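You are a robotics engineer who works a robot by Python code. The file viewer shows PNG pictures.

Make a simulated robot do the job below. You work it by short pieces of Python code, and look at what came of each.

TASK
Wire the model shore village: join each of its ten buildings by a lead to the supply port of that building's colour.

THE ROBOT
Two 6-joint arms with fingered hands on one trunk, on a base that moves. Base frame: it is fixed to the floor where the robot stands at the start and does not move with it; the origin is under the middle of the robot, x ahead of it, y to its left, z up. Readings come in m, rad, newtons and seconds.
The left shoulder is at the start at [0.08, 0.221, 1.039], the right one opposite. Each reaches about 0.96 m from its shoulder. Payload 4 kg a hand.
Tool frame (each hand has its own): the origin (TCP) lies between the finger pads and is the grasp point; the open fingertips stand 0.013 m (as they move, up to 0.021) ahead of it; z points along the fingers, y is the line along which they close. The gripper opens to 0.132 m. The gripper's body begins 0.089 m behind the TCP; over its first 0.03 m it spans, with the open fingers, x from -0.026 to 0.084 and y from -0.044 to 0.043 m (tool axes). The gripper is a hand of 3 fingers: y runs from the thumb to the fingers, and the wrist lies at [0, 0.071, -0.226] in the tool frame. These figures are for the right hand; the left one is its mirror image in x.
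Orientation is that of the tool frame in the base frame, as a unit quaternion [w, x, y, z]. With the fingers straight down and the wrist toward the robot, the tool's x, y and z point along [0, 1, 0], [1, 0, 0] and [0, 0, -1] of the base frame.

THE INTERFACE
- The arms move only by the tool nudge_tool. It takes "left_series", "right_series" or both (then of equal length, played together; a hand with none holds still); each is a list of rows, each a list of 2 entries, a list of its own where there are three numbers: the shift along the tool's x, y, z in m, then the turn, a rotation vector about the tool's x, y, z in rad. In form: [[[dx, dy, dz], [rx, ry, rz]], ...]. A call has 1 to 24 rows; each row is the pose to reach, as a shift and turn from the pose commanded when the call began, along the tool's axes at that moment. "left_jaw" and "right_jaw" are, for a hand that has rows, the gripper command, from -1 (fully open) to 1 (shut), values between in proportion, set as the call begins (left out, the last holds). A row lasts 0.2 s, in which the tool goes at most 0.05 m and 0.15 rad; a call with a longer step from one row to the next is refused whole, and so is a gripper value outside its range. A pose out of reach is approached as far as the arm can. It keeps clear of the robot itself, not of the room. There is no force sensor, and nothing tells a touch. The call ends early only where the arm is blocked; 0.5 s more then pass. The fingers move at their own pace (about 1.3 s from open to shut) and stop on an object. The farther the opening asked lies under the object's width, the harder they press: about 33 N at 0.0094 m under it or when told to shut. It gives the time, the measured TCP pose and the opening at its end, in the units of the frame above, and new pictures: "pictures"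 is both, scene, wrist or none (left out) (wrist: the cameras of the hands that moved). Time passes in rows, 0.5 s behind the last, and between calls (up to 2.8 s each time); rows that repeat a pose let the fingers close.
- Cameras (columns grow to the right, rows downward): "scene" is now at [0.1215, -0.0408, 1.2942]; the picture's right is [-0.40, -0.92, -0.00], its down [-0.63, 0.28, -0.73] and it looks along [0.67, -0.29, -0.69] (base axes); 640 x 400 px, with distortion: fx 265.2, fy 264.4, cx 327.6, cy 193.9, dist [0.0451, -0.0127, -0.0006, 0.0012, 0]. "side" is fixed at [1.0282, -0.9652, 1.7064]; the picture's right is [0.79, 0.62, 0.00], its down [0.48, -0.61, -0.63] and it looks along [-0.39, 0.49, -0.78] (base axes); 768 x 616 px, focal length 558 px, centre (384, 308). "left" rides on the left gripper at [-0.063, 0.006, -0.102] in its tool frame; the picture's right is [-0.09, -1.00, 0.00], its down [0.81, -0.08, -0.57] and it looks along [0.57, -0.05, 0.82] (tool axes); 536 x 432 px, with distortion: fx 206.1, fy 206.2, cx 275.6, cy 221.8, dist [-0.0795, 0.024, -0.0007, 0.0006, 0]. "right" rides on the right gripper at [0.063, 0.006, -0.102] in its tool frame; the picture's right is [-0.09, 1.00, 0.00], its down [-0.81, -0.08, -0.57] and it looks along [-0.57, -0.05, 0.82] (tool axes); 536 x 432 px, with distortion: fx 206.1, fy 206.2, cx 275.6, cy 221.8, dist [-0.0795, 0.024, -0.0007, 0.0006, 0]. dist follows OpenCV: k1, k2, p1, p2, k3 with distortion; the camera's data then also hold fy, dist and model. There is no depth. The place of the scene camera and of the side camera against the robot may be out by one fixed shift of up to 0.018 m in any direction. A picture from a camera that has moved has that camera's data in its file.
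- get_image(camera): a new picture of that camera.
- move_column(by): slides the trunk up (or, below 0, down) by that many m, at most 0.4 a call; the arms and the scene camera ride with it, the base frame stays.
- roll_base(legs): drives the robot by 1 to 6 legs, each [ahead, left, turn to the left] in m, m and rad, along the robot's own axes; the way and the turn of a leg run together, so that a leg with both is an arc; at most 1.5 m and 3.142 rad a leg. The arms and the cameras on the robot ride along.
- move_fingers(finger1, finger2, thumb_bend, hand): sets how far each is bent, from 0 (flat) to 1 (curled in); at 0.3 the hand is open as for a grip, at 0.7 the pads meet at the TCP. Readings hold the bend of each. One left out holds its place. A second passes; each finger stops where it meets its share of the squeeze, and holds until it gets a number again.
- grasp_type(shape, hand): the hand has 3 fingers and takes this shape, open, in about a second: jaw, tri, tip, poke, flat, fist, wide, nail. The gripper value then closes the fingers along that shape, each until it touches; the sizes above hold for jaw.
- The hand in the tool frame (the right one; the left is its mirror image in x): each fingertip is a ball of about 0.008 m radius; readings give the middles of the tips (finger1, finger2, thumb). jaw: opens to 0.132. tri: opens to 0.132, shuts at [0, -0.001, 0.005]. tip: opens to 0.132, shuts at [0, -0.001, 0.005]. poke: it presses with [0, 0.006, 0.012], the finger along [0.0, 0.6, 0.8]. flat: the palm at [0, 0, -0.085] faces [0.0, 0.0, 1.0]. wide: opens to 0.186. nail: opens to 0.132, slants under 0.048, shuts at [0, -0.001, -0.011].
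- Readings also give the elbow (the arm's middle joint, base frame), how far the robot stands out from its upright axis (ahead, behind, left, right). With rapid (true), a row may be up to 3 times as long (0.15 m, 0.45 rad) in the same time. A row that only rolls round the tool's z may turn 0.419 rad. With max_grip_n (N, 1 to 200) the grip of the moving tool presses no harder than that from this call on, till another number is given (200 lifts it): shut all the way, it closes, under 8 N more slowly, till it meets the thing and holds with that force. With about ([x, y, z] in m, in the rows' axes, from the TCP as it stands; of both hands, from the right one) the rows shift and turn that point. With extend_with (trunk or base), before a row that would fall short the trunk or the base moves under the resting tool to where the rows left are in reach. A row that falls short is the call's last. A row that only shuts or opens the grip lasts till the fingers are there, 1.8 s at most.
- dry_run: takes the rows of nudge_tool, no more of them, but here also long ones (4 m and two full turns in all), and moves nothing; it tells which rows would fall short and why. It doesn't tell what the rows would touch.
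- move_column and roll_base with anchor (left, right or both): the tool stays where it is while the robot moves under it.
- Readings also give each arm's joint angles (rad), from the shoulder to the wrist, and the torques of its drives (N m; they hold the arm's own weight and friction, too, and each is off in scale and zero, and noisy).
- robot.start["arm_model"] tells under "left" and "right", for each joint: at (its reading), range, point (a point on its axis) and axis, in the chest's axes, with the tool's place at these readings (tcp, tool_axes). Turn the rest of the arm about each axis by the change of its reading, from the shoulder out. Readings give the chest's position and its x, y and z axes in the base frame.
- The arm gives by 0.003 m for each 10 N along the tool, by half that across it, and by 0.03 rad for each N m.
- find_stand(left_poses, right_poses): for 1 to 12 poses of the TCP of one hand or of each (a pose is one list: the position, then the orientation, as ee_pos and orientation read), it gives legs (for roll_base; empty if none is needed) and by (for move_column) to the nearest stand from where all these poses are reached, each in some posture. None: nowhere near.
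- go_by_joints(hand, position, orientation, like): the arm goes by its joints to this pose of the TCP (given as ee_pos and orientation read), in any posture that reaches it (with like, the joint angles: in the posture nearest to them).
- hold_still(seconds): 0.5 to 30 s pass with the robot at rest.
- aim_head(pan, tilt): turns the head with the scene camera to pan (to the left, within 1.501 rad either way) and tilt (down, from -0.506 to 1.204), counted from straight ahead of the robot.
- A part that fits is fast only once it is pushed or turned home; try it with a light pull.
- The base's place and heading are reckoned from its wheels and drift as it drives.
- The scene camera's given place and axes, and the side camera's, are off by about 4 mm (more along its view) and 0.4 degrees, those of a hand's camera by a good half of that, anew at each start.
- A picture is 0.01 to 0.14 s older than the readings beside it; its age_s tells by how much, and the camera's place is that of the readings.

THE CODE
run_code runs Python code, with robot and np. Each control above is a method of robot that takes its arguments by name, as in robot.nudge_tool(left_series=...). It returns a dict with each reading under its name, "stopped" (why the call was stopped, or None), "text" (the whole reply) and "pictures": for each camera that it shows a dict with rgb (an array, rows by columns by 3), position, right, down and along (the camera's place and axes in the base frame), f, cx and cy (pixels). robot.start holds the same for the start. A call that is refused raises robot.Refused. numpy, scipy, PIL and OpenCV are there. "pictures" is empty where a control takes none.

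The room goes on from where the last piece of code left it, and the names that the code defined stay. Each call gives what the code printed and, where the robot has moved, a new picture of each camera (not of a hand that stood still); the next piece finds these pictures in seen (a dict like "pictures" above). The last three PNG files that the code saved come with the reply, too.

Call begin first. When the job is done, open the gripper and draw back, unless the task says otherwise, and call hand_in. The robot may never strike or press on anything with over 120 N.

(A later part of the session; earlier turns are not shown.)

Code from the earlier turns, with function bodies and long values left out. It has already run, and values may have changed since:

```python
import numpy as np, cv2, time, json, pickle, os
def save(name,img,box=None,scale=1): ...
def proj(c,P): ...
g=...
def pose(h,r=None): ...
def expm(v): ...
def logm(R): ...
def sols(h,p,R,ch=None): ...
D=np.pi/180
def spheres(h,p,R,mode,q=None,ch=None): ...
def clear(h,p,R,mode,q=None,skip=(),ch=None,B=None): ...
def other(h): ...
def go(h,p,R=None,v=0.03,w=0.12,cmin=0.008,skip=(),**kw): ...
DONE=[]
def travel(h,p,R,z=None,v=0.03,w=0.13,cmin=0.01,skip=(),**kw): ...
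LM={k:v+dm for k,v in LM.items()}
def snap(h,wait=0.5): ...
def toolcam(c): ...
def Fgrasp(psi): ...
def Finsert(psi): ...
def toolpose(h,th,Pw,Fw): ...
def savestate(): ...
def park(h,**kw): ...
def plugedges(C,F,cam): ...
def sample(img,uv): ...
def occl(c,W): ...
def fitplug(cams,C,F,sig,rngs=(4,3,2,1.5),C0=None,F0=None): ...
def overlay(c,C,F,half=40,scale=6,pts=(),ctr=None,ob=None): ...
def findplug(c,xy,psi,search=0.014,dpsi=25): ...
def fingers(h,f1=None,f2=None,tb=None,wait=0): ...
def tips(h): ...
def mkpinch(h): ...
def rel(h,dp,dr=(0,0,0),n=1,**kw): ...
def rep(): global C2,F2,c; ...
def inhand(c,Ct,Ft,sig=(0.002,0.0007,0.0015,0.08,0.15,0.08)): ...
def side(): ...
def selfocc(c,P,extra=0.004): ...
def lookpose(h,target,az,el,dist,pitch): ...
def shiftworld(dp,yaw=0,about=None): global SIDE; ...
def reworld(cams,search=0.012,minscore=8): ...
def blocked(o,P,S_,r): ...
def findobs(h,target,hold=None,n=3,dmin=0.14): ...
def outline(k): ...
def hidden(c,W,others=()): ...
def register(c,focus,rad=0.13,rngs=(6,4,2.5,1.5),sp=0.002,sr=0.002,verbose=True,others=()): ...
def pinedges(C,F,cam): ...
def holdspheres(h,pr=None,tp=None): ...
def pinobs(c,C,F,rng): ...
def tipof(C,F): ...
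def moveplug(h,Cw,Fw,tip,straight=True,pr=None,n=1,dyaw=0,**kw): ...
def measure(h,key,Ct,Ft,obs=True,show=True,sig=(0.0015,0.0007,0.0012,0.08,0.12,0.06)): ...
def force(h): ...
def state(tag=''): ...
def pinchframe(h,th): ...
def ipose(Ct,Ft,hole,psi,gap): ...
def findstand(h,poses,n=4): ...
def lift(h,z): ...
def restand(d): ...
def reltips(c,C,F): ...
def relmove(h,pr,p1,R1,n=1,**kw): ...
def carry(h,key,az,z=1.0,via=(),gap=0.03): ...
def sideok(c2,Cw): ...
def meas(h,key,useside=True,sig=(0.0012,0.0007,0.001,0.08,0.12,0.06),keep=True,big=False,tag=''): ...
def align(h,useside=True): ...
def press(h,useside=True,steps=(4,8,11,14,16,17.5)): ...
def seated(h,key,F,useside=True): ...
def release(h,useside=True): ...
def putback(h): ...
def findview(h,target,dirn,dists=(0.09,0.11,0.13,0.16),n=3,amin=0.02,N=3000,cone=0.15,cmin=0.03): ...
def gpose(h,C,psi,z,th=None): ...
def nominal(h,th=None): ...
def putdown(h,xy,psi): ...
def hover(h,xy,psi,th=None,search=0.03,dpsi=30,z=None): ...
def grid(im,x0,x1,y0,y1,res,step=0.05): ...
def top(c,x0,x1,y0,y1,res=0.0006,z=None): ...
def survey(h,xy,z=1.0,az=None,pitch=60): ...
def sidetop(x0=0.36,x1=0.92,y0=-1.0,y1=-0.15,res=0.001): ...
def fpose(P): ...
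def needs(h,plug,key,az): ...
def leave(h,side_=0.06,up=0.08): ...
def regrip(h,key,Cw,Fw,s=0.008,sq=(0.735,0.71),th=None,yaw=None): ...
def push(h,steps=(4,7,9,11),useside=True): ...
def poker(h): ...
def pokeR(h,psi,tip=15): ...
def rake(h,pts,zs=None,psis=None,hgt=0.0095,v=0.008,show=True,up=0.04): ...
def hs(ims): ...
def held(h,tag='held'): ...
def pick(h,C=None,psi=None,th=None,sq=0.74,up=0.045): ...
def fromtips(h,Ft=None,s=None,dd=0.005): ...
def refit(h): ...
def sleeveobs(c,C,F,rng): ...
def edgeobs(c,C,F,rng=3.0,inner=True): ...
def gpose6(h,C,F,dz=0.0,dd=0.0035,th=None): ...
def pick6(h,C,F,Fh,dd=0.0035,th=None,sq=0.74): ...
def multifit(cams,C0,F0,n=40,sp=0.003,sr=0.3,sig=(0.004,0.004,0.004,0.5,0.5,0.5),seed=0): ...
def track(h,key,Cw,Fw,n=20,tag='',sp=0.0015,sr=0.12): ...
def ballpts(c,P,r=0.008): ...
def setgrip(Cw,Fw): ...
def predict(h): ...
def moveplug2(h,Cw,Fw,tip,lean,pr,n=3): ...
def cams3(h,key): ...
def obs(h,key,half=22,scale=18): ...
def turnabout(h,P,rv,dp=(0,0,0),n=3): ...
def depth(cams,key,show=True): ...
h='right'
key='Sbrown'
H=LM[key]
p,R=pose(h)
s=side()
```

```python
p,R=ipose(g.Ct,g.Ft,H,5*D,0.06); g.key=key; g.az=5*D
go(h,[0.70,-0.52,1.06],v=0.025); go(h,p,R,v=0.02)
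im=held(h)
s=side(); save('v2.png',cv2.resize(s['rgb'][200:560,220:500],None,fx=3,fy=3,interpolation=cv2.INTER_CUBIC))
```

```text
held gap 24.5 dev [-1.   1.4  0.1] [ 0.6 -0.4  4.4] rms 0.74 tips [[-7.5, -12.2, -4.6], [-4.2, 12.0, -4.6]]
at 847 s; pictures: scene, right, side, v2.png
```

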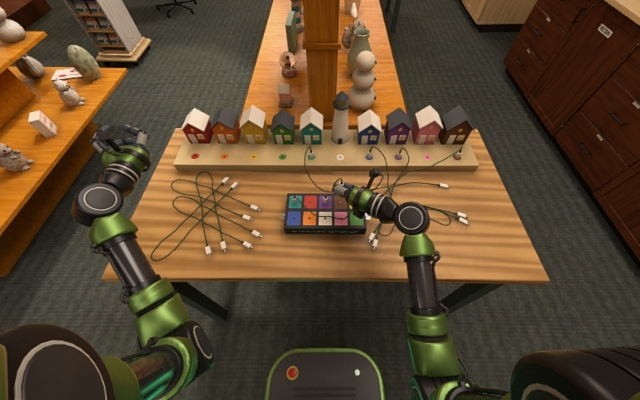

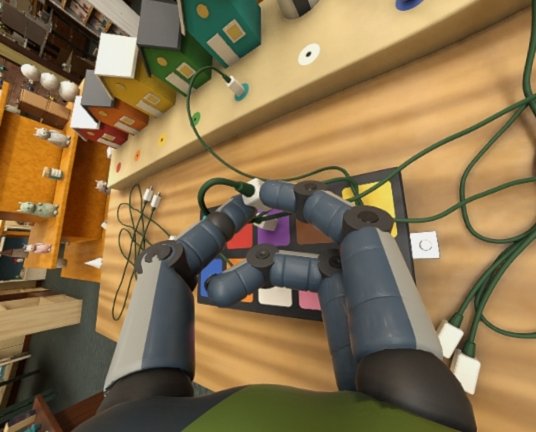

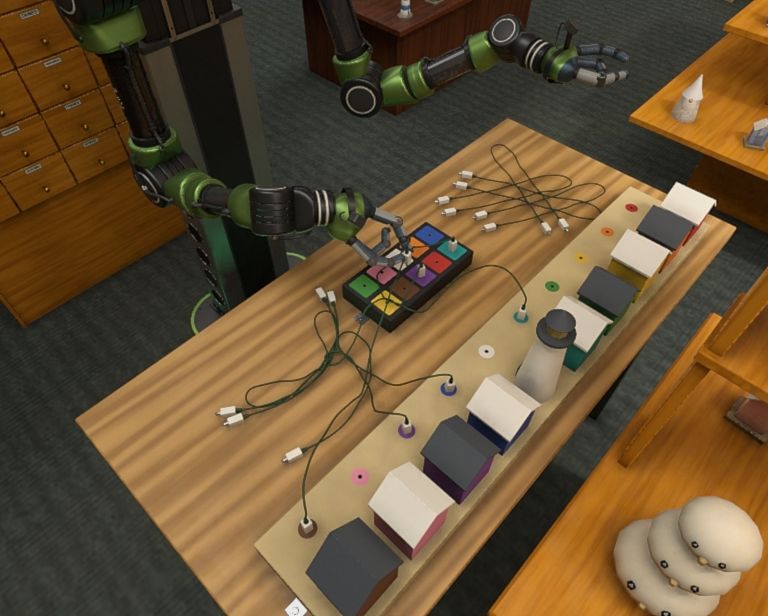

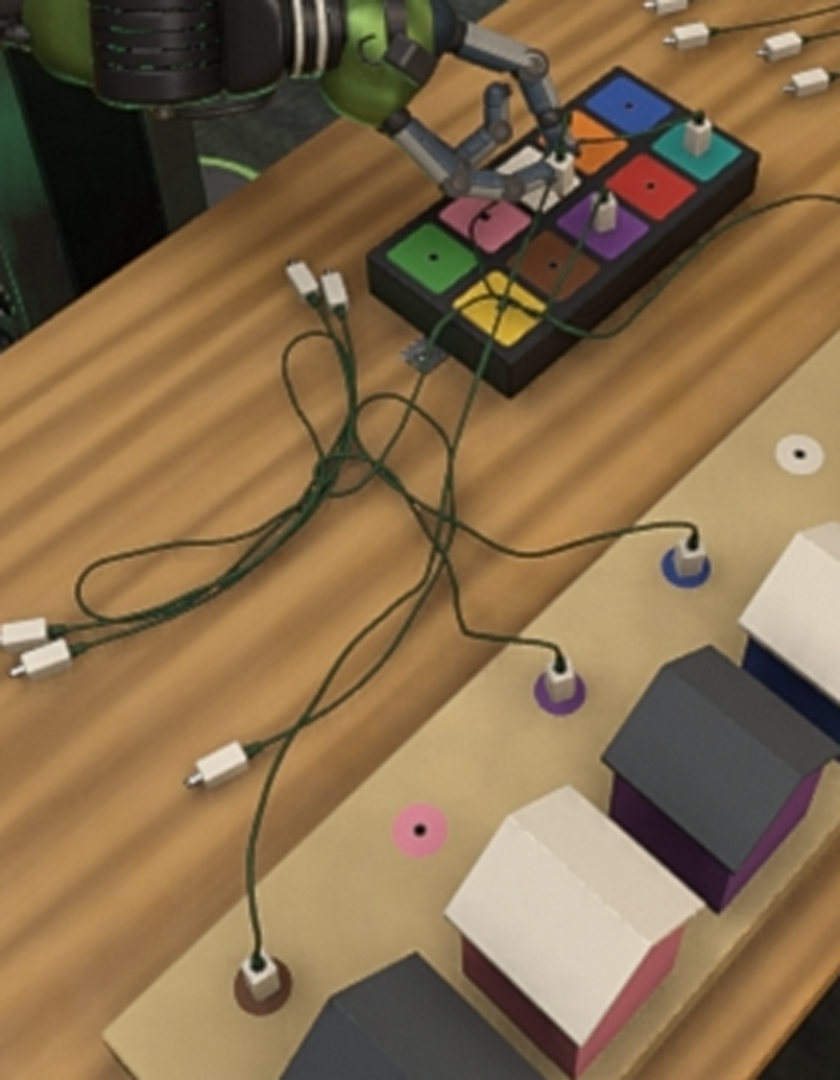

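```python
c=snap(h); pp,RR=c['pose']; Cw,Fw=pp+RR@g.Ct,RR@g.Ft
s=side()
save('v1.png',hs([overlay(c,Cw,Fw,70,6),overlay(s,Cw,Fw,35,12)]))
sc=robot.get_image(camera='scene')['pictures']['scene']; save('v2.png',cv2.resize(sc['rgb'][160:240,290:410],None,fx=9,fy=9,interpolation=cv2.INTER_CUBIC))
```

```text
at 848 s; pictures: scene, side, v1.png, v2.png
```

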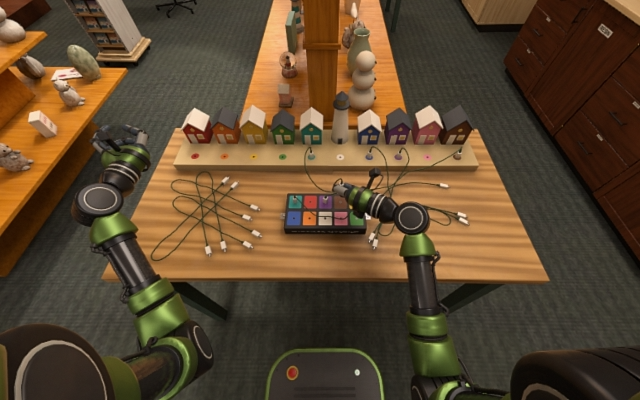

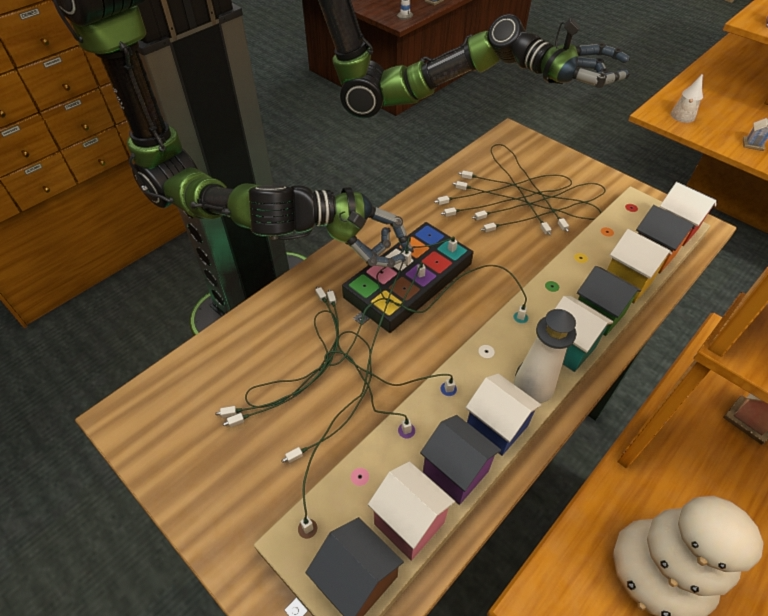

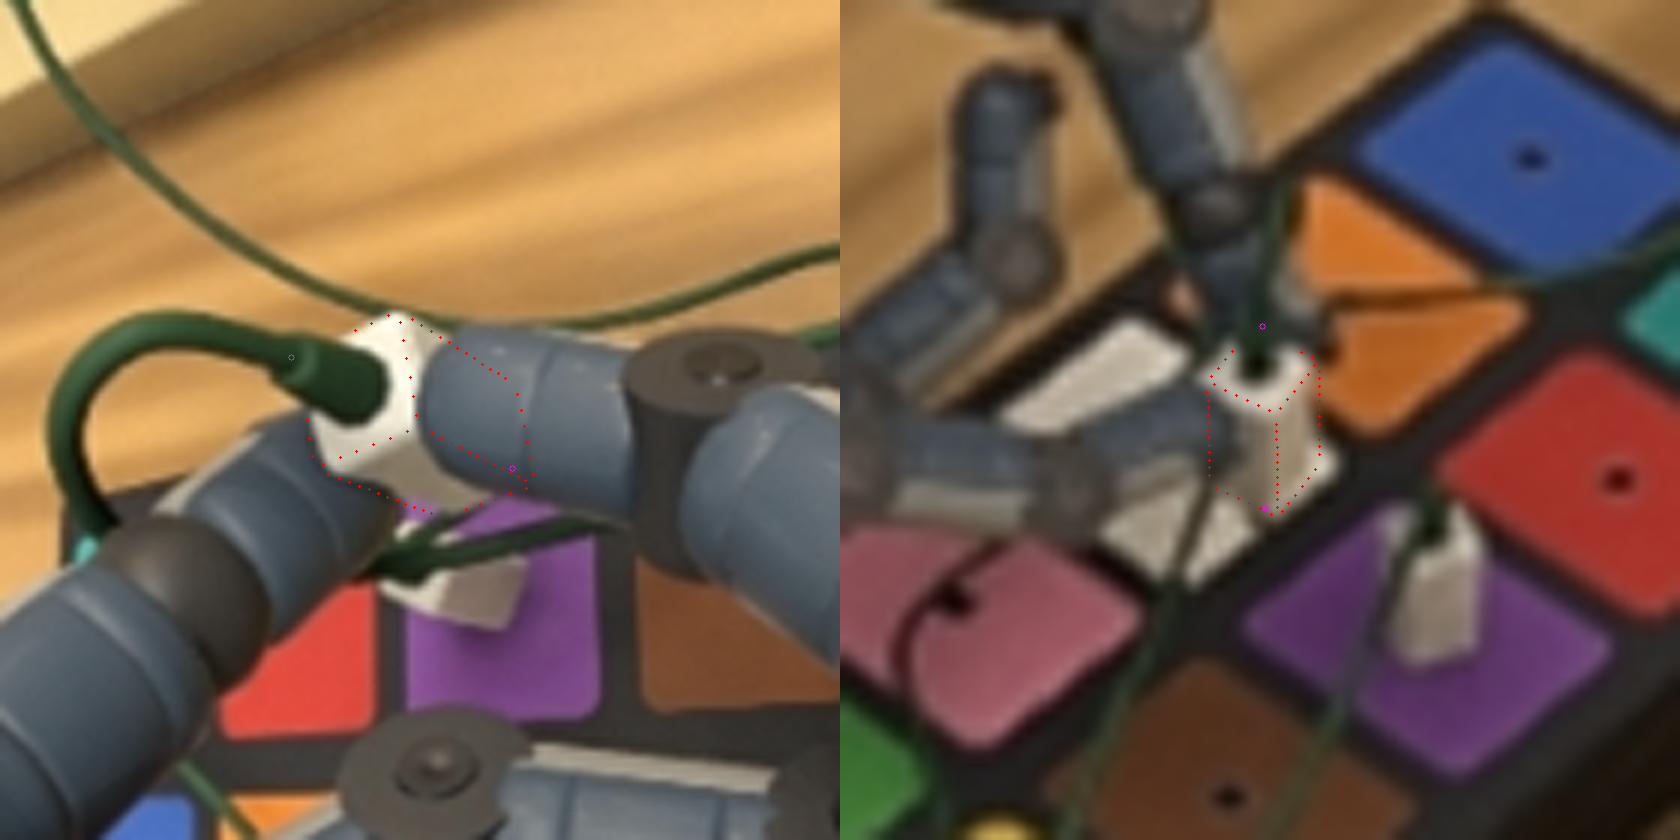

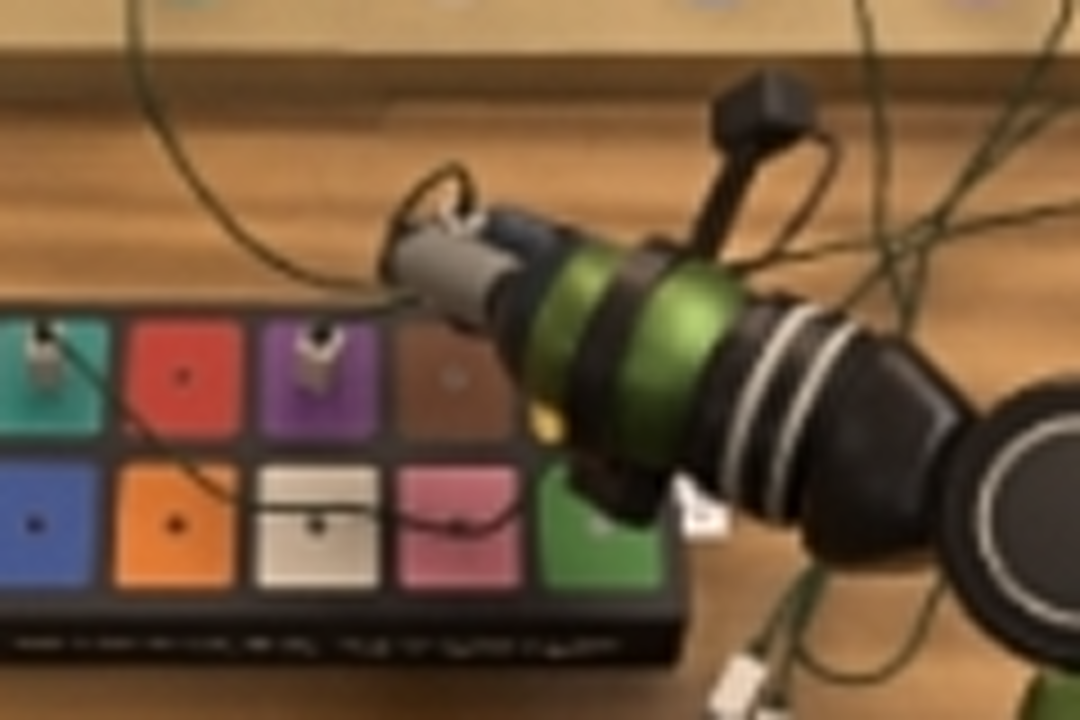

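```python
p0,R0=pose(h)
go(h,[0.69,-0.55,1.08],v=0.025); go(h,[0.71,-0.74,1.19],v=0.025)
p,Rm=ipose(g.Ct,g.Ft,H,-50*D,0.06)
go(h,[0.70,-0.74,1.19],Rm,v=0.025); ims=[snap(h)['rgb']]
p,Rm=ipose(g.Ct,g.Ft,H,-35*D,0.06)
go(h,[0.60,-0.62,1.08],Rm,v=0.025); ims.append(snap(h)['rgb'])
save('v1.png',hs(ims))
```

```text
at 859 s; pictures: scene, right, side, v1.png
```

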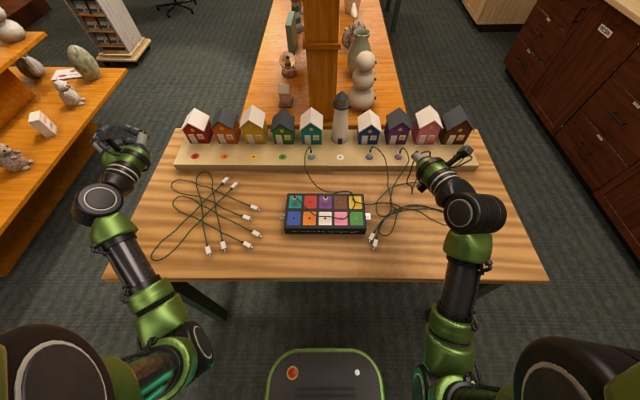

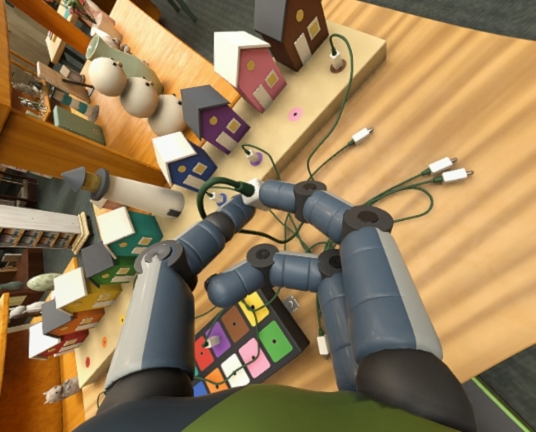

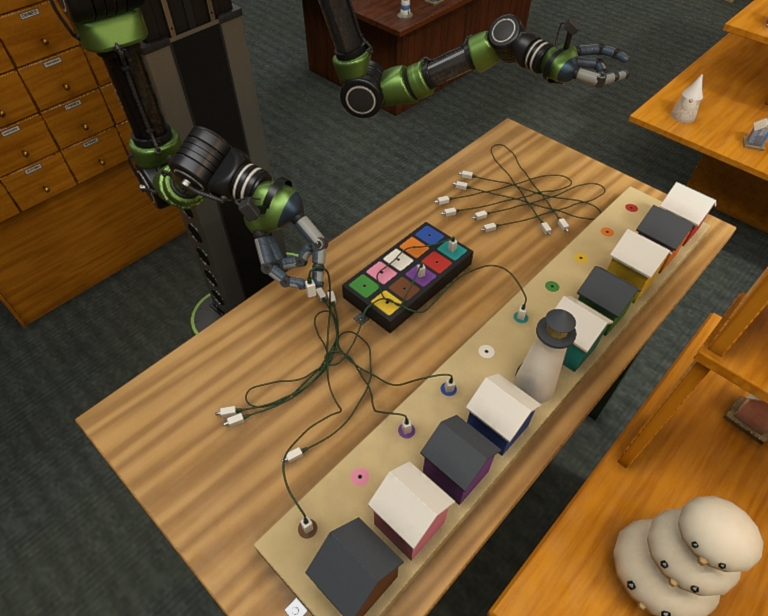

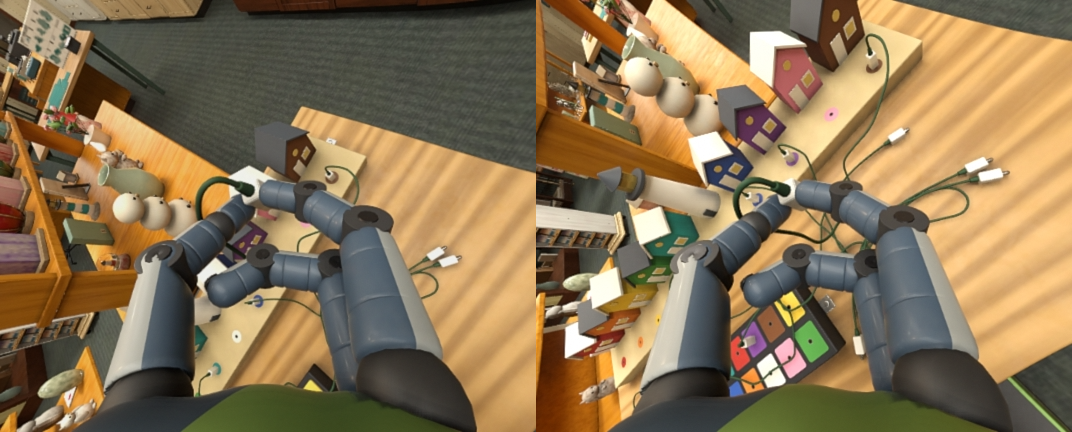

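```python
p,Rm=ipose(g.Ct,g.Ft,H,-35*D,0.06)
go(h,[0.565,-0.50,1.01],Rm,v=0.02); ims=[snap(h)['rgb']]
p,Rm=ipose(g.Ct,g.Ft,H,-25*D,0.06)
go(h,p+[-0.04,0,0],Rm,v=0.02); ims.append(snap(h)['rgb'])
save('v1.png',hs(ims)); s=side(); save('v2.png',cv2.resize(s['rgb'][200:560,220:500],None,fx=3,fy=3,interpolation=cv2.INTER_CUBIC))
```

```text
at 864 s; pictures: scene, right, side, v1.png, v2.png
```

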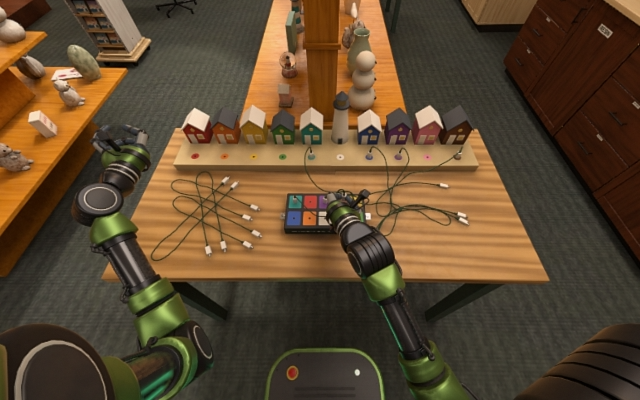

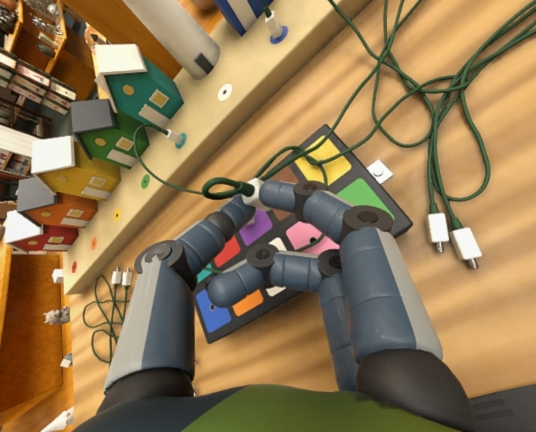

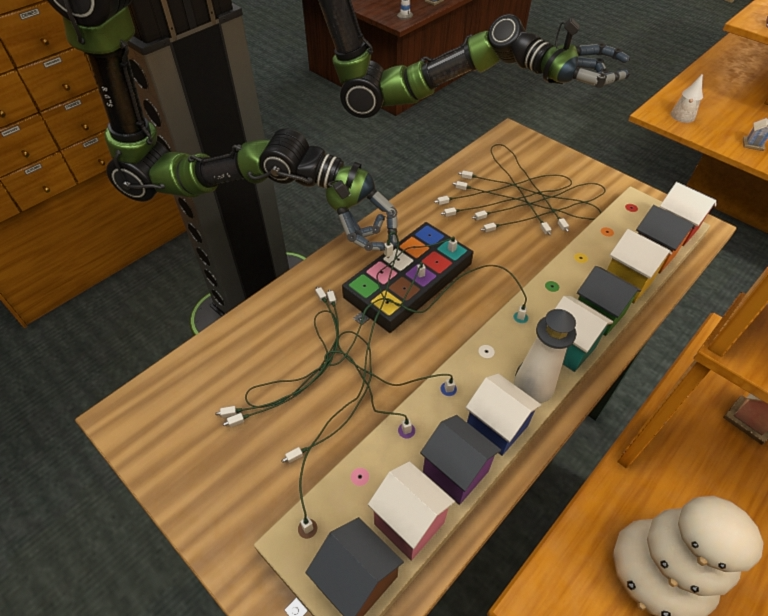

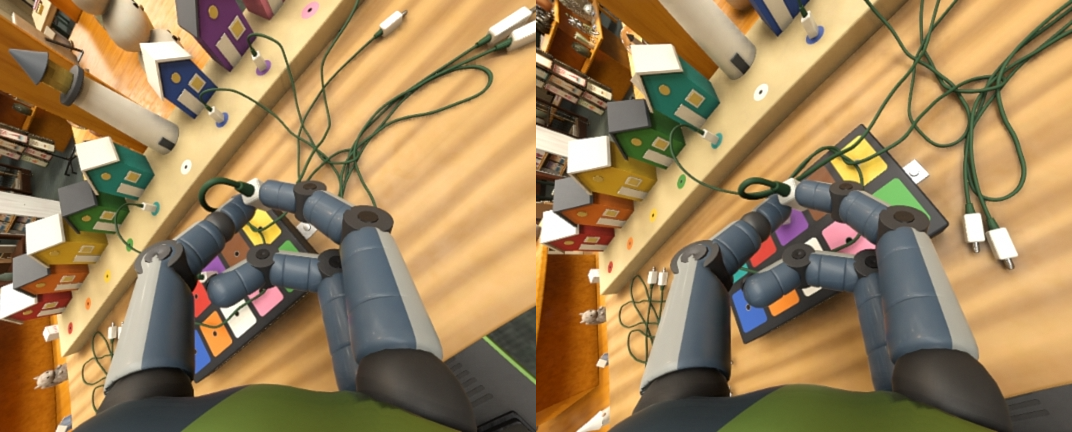

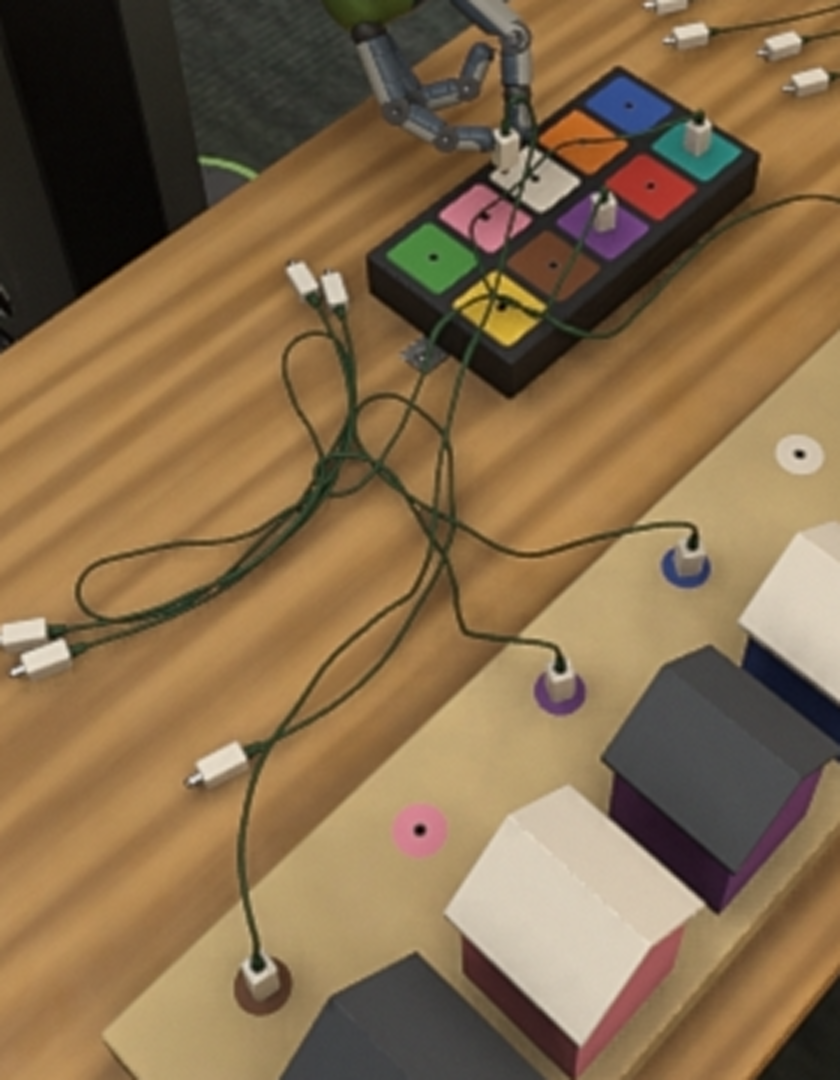

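```python
src='''
def multifit(cams,C0,F0,n=40,sp=0.003,sr=0.3,sig=(0.004,0.004,0.004,0.5,0.5,0.5),seed=0):
    rs=np.random.RandomState(seed); res=[]
    for i in range(n):
        C1=C0+rs.randn(3)*sp*(i>0); F1=F0@expm(rs.randn(3)*sr*(i>0))
        try: C_,F_,info=fitplug(cams,C1,F1,sig)
        except Exception as e: continue
        sc=0
        for c,o in zip(cams,info['ob']):
            e=((proj(c,o['P']@F_.T+C_)-o['uv'])*o['n']).sum(1); sc+=(o['w']*np.exp(-e*e/0.5)).sum()
        res.append((sc,C_,F_,info))
    res.sort(key=lambda r:-r[0]); return res
def track(h,key,Cw,Fw,n=16,tag='',sp=0.001,sr=0.08,useside=True):
    H=LM[key]; c2=register(snap(h),key,verbose=False); s2=side(); s2['hid']=sideok(c2,H); pp,RR=c2['pose']
    res=multifit([c2,s2] if useside else [c2],Cw,Fw,n=n,sp=sp,sr=sr,sig=(0.003,0.002,0.002,0.3,0.3,0.3)); k=[r for r in res if r[0]>res[0][0]-2.0]
    Cw=np.mean([r[1] for r in k],0); Fw=res[0][2]@expm(np.mean([logm(res[0][2].T@r[2]) for r in k],0))
    tp=tips(h); tw=tp@RR.T+pp; ws=res[0][3]['ob'][1]['w'].sum() if useside else 0
    print(tag,'sc %.0f/%.0f n%d'%(res[0][0],ws,len(k)),'tip',((tipof(Cw,Fw)-H)*1000).round(1),'lean',(Fw[:2,0]/D).round(1),'tips',(((tw-Cw)@Fw)*1000)[[0,2]].round(1).tolist(),'hz %.1f'%((tw[[0,2],2].mean()-H[2])*1000),'gap %.1f'%(1000*np.linalg.norm(tp[0]-tp[2])),'tq',np.array(g.r[h+'_joint torques'])[[1,3]].round(1))
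    g.im=np.vstack([overlay(c2,Cw,Fw,40,4,pts=[H]),overlay(s2,Cw,Fw,16,10,pts=[H])]); g.c2=c2; g.Cw,g.Fw=Cw,Fw; g.hz=tw[[0,2],2].mean()-H[2]; g.err=tipof(Cw,Fw)-H; g.ws=ws
    return Cw,Fw
def setgrip(Cw,Fw):
    pp,RR=g.c2['pose']; g.Ct,g.Ft=RR.T@(Cw-pp),RR.T@Fw
def predict(h):
    pp,RR=pose(h); return pp+RR@g.Ct,RR@g.Ft
def turnabout(h,P,rv,dp=(0,0,0),n=3):
    p,R=pose(h); Rv=expm(np.array(rv)); return relmove(h,(p,R),P+Rv@(p-P)+np.array(dp),Rv@R,n=n)
def moveplug2(h,Cw,Fw,tip,lean,pr,n=3):
    p,R=pr; a=Fw[:,0]; t=np.array([lean[0]*D,lean[1]*D,-1.]); t/=np.linalg.norm(t); ax=np.cross(a,t); Rv=expm(ax/max(1e-9,np.linalg.norm(ax))*np.arccos(np.clip(a@t,-1,1)))
    p1=np.array(tip)+Rv@(p-tipof(Cw,Fw)); return relmove(h,pr,p1,Rv@R,n=n)
def align2(h,useside=True,lean=(0,0)):
    key=g.key; ims=[]
    m=meas(h,key,False,big=True,sig=(0.0012,0.0007,0.001,0.1,0.25,0.1)); ims.append(g.im)
    if m['nreg']<10: save('m.png',g.im); raise RuntimeError('socket not seen')
    sh=m['shift'][:3]*[1,1,0]
    if np.linalg.norm(sh)>0.001: shiftworld(-sh)
    else: sh=sh*0
    H=LM[key]; moveplug2(h,m['C']-sh,m['F'],H+[0,0,0.012],lean,(m['pr'][0]-sh,m['pr'][1]),n=3)
    Cw,Fw=track(h,key,*predict(h),useside=useside); setgrip(Cw,Fw); ims.append(g.im)
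    moveplug2(h,Cw,Fw,H+[0,0,0.0045],lean,g.c2['pose'],n=3)
    for it in range(4):
        Cw,Fw=track(h,key,*predict(h),useside=useside); setgrip(Cw,Fw); e=g.err
        if it==0 and np.linalg.norm(Fw[:2,0]/D-lean)>3: moveplug2(h,Cw,Fw,H+[0,0,0.0035],lean,g.c2['pose'],n=2); continue
        if np.linalg.norm(e[:2])<0.0006 and e[2]<0.0035 or it==3: break
        rel(h,[-e[0],-e[1],0.0022-e[2]],n=2)
    ims.append(g.im); save('m.png',np.hstack([cv2.resize(i,(320,640)) for i in ims])); p,R=pose(h); print('clear at home',clear(h,p-[0,0,e[2]+0.0092],R,'pinch'))
def press2(h,useside=True,steps=(3.5,7,10,12.5,14.5,16,17.5)):
    key=g.key; e=g.err; z0=g.hz-e[2]; ims=[]; done=0; ok=False; l0=g.Fw[:2,0].copy()
    for i,dep in enumerate(steps):
        rel(h,[-e[0],-e[1],-e[2]-dep/1000] if i==0 else [0,0,-(dep-done)/1000],n=3 if i==0 else 2); done=dep
        C0,F0=predict(h); Cw,Fw=track(h,key,C0,F0,tag='%4.1f'%dep,useside=useside); setgrip(Cw,Fw); ims.append(g.im); dz=(g.hz-z0)*1000
        if np.linalg.norm(Fw[:2,0])>8.5*D or (i==0 and g.err[2]>-0.0018): print('NOT IN'); break
        if dz-g.err[2]*1000<-4.5: print('SLIPPING'); break
        if g.err[2]<-0.0084 and dep>=12: ok=True; break
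    g.pressed=done; g.dz=dz; g.m=dict(F=Fw); save('m.png',np.hstack(ims[-4:])); return ok
def obs(h,key,half=22,scale=18):
    oh=other(h); co=snap(oh,wait=0); P,r=spheres(h,*pose(h),'pinch')
    co2=register(co,key,verbose=False,others=[np.c_[P,r]],rngs=(6,4,2.5,1.5),sp=0.004); H=LM[key]
    rt=np.cross(H-co2['position'],[0,0,1.]); rt/=np.linalg.norm(rt)
    pts=[H+[0,0,z] for z in (0,0.005,0.01)]+[H+rt*s for s in (-0.004,0.004)]
    print('obs reg',co2['nreg'],(co2['shift'][:3]*1000).round(1),'right dir',rt.round(2),'mm/px',round(1/np.linalg.norm(proj(co2,H+rt*0.001)-proj(co2,H)),2))
    g.co=co2; g.rt=rt
    return overlay(co2,H+[0,0,0.008],None,half,scale,pts=pts)
'''
open('/workdir/lib27.py','w').write(src); exec(src)
p,Rm=ipose(g.Ct,g.Ft,H,-5*D,0.03); g.az=-5*D; g.key=key
go(h,p+[0,0,0.025],Rm,v=0.02); go(h,p,Rm,v=0.015)
align2(h)
```

```text
reg 80 [-0.1  0.6 -0.7] own [-0.3 -0.9 30.2] [-0.8 -2.3] rms 0.85 d [ 0.6 -0.2  0.3] [ 2.  1. -2.] tq [8.8 7.4]
 sc 46/29 n15 tip [-0.9  0.8 12.2] lean [ 0.3 -0.2] tips [[-7.1, -12.0, -4.8], [-4.9, 12.4, -4.7]] hz 40.2 gap 24.5 tq [9.1 6.9]
 sc 45/32 n14 tip [ 0.4 -0.5  4.1] lean [ 0.1 -0.5] tips [[-6.5, -11.7, -4.4], [-4.5, 12.7, -4.4]] hz 31.6 gap 24.5 tq [9.  7.3]
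 sc 45/30 n16 tip [0.4 0.2 2.2] lean [-0.1 -0.7] tips [[-6.7, -11.9, -4.4], [-4.7, 12.5, -4.7]] hz 30.0 gap 24.5 tq [8.6 6.5]
clear at home (0.004334431696270687, 'supply', 0)
at 871 s; pictures: scene, right, side, m.png
```

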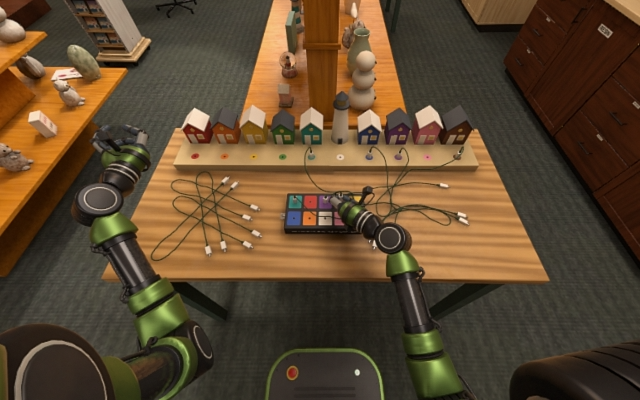

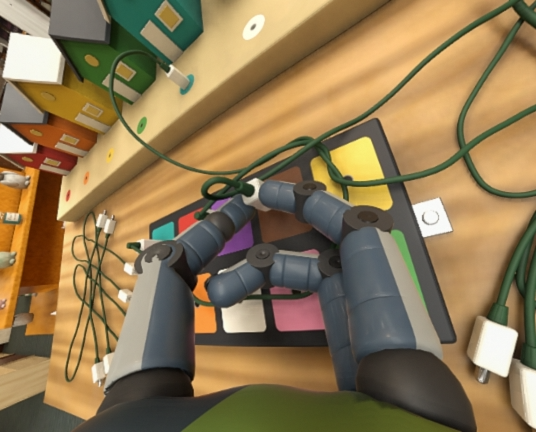

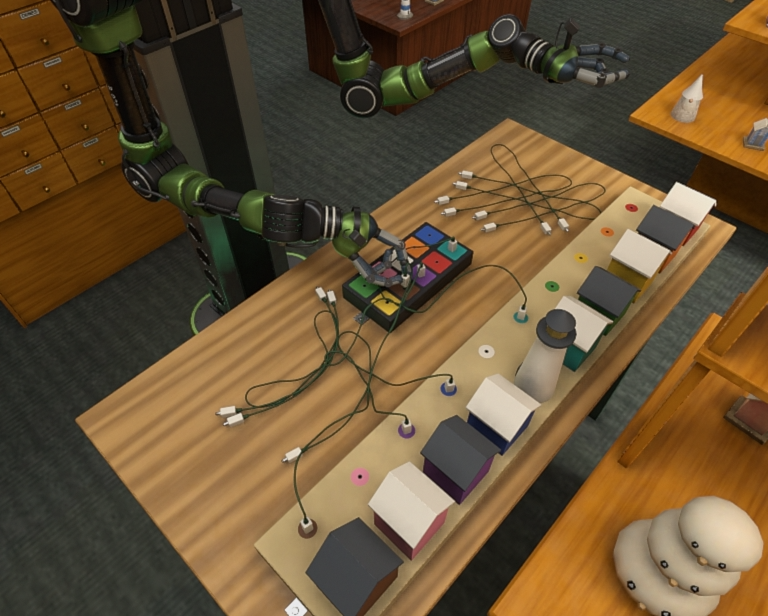

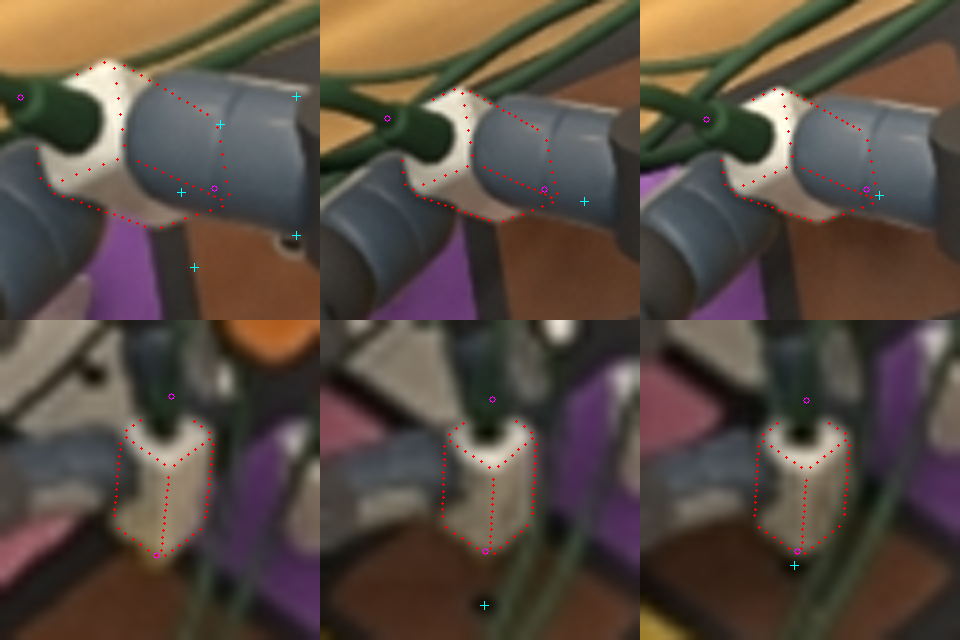

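```python
ok=press2(h); print(ok)
```

```text
3.5 sc 46/32 n15 tip [-1.1 -1.2 -2. ] lean [-1.6 -2.6] tips [[-7.3, -12.3, -6.9], [-5.1, 12.6, -4.0]] hz 26.3 gap 25.2 tq [7.1 5.1]
 7.0 sc 44/30 n16 tip [-1.  -0.8 -3.4] lean [-1.5 -1.9] tips [[-6.7, -12.3, -4.8], [-4.6, 12.6, -5.1]] hz 24.3 gap 25.0 tq [5.8 4.8]
10.0 sc 42/31 n16 tip [-1.  -0.9 -4.5] lean [-0.7 -2.2] tips [[-5.9, -12.8, -4.4], [-3.9, 12.0, -5.2]] hz 22.5 gap 25.0 tq [2.6 2.8]
12.5 sc 43/29 n16 tip [-0.9 -0.7 -5. ] lean [ 0.2 -2.4] tips [[-7.5, -13.2, -4.1], [-3.9, 13.0, -6.8]] hz 22.6 gap 26.5 tq [2.  2.8]
14.5 sc 44/30 n16 tip [-1.  -0.8 -8.4] lean [ 0.  -2.9] tips [[-7.2, -13.1, -4.1], [-3.7, 13.0, -6.8]] hz 19.0 gap 26.5 tq [4.1 3.7]
16.0 sc 43/30 n16 tip [-0.8 -0.6 -8.8] lean [ 0.3 -2.2] tips [[-7.4, -13.3, -4.2], [-3.7, 12.8, -6.9]] hz 18.6 gap 26.5 tq [2.9 2.3]
True
at 878 s; pictures: scene, right, side, m.png
```

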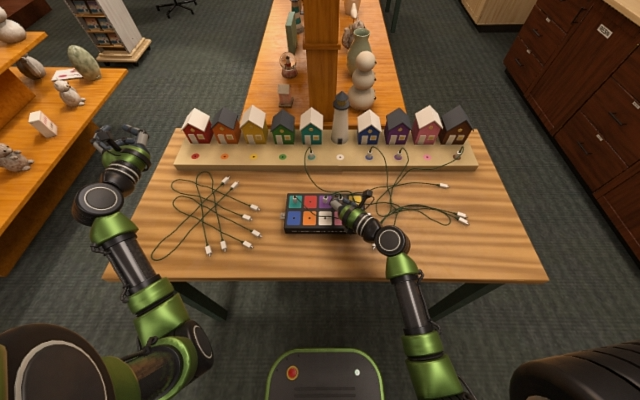

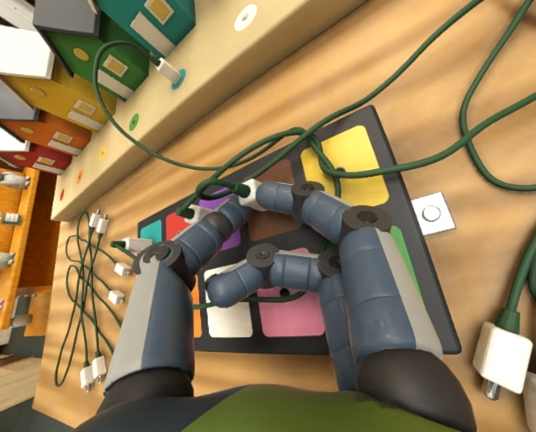

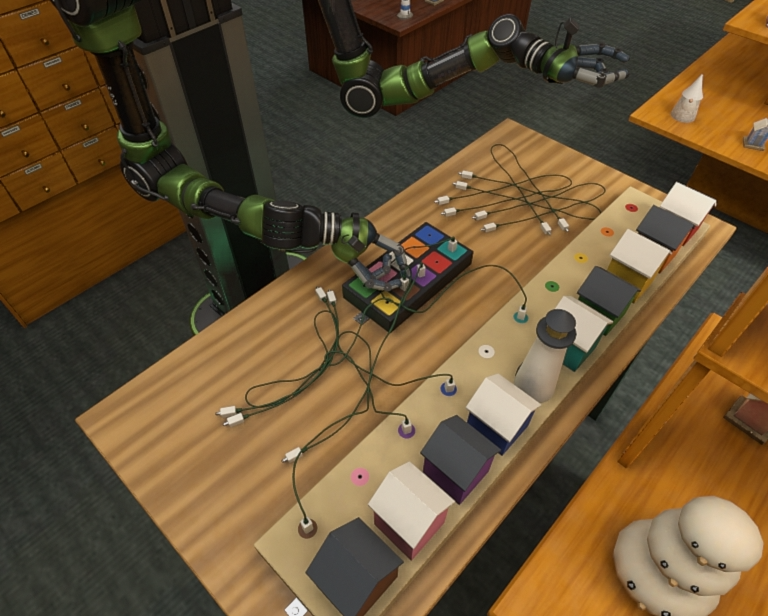

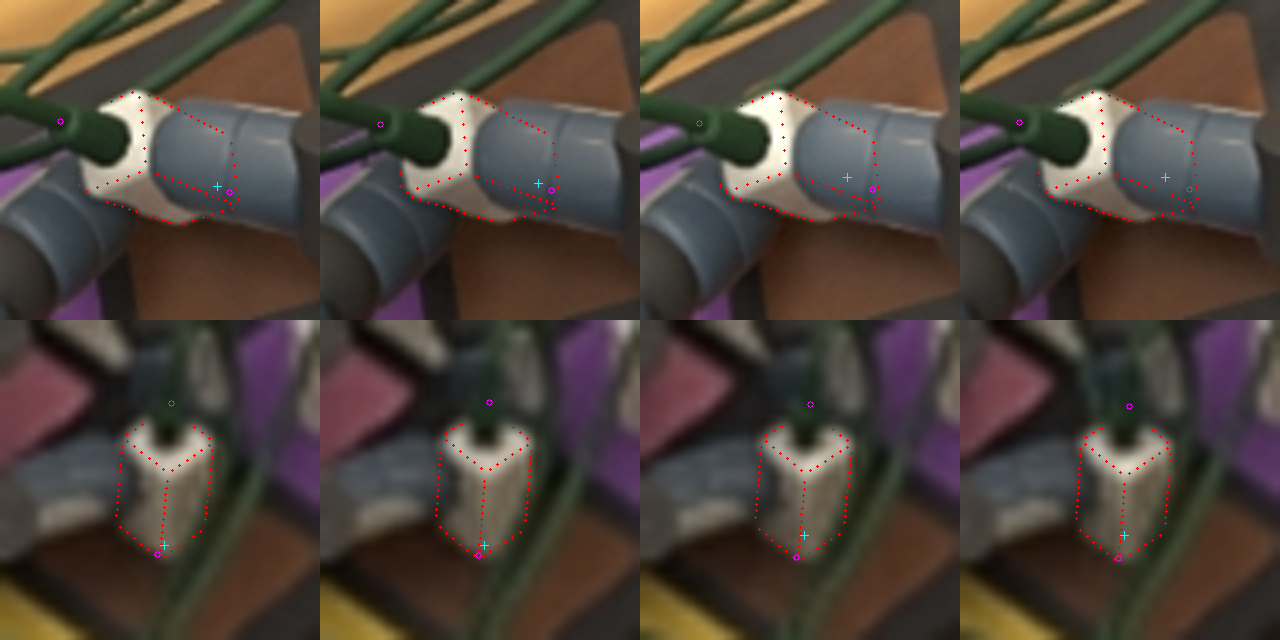

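```python
release(h); ims=[snap(h)['rgb']]
go(h,pose(h)[0]+[-0.02,-0.02,0.08],v=0.02,cmin=0.003)
c=survey(h,(0.62,-0.36),0.99,pitch=58); depth([c],'Sbrown'); depth([c],'Spurple'); 
save('v1.png',top(c,0.53,0.76,-0.53,-0.2,0.0003,z=0.893))
print(DONE)
```

```text
seated Sbrown tip [-0.2  0.1 -8.5] lean [0.2 3.4] rms 0.75 reg 130
Sbrown sc 44.2 depth [-8.8, -8.3, -7.4, -7.8, -8.9] sd 1.60 yaw 1 lean [-0.1  4.4] dist [0.23] reg [156]
Spurple sc 46.6 depth [-10.8, -10.4, -10.8, -10.8, -10.3] sd 1.71 yaw -36 lean [-1.3  1.2] dist [0.22] reg [199]
['Hbrown', 'Hteal', 'Steal', 'Hpurple', 'Hblue', 'Spurple', 'Sbrown']
at 888 s; pictures: scene, right, side, s.png, v1.png
```

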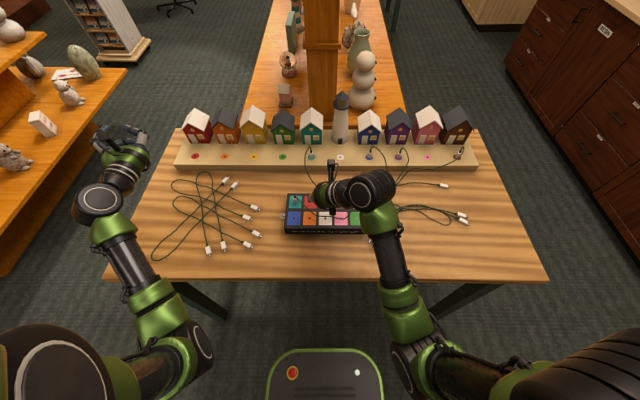

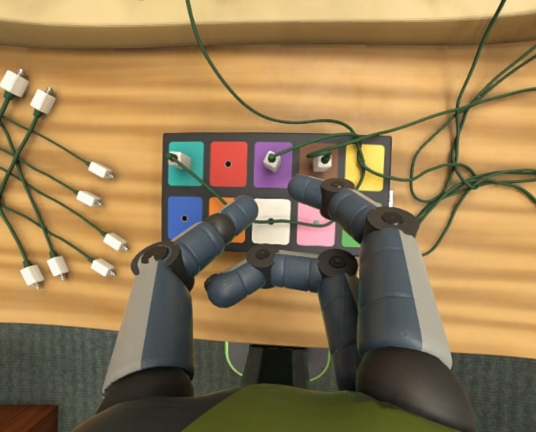

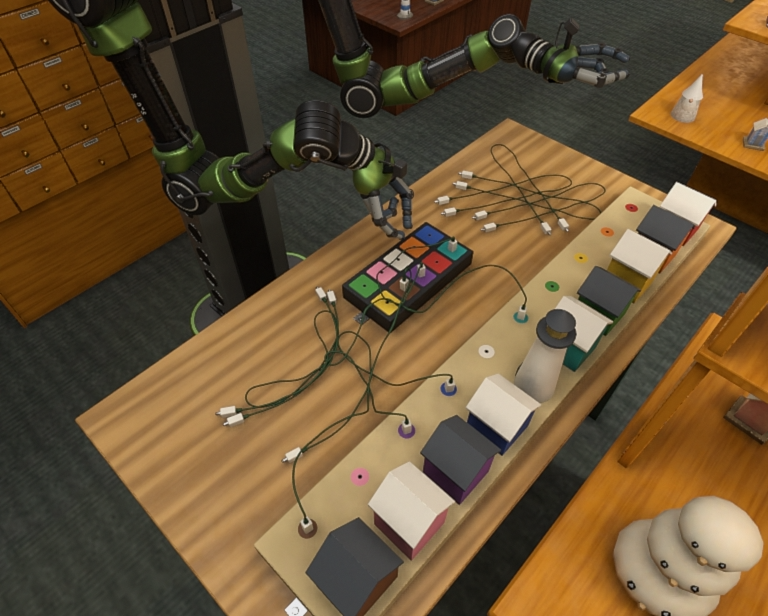

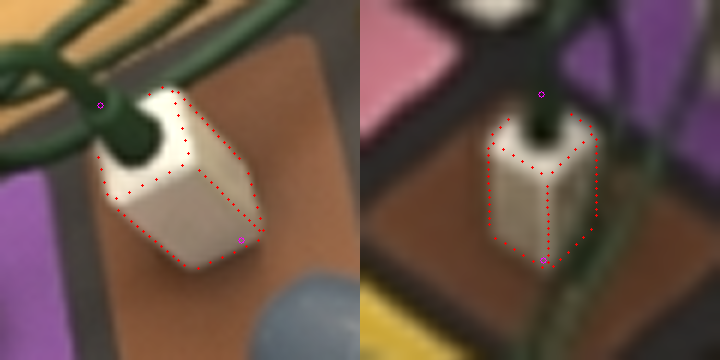

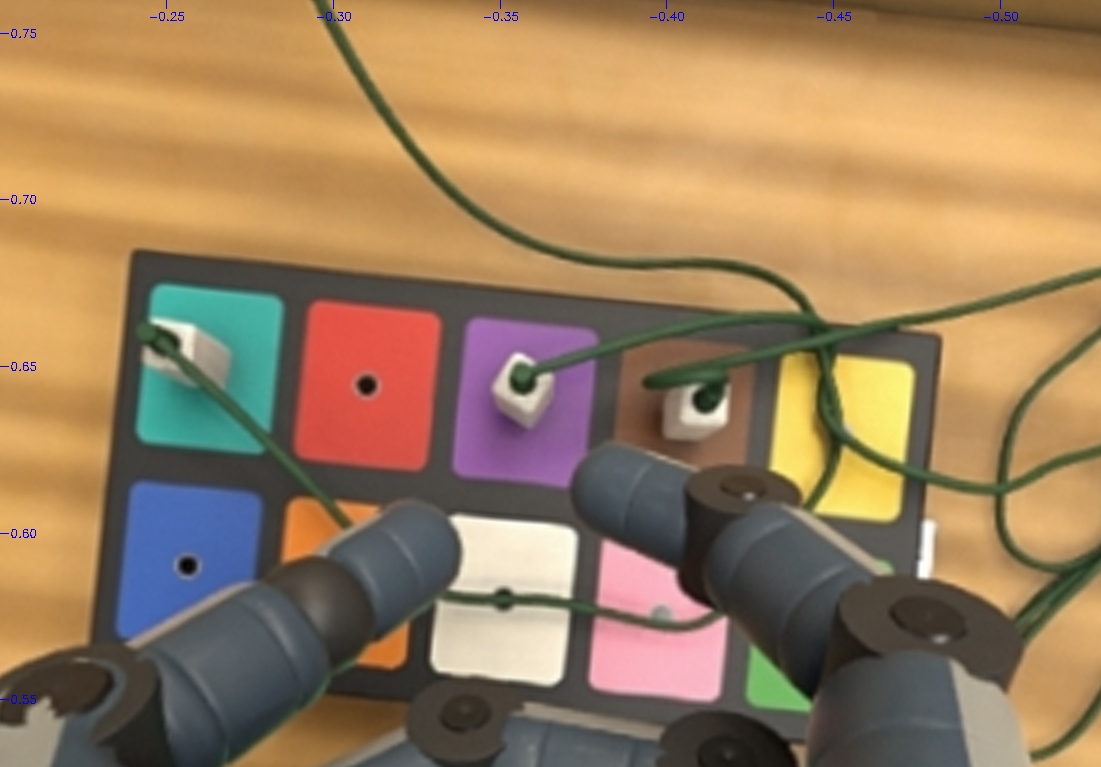

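```python
fingers('right',0.36,None,0.36)
c1=survey('right',(0.60,-0.02),1.05,pitch=58)
save('v1.png',top(c1,0.48,0.88,-0.2,0.3,0.0004))
```

```text
at 892 s; pictures: scene, right, side, v1.png
```

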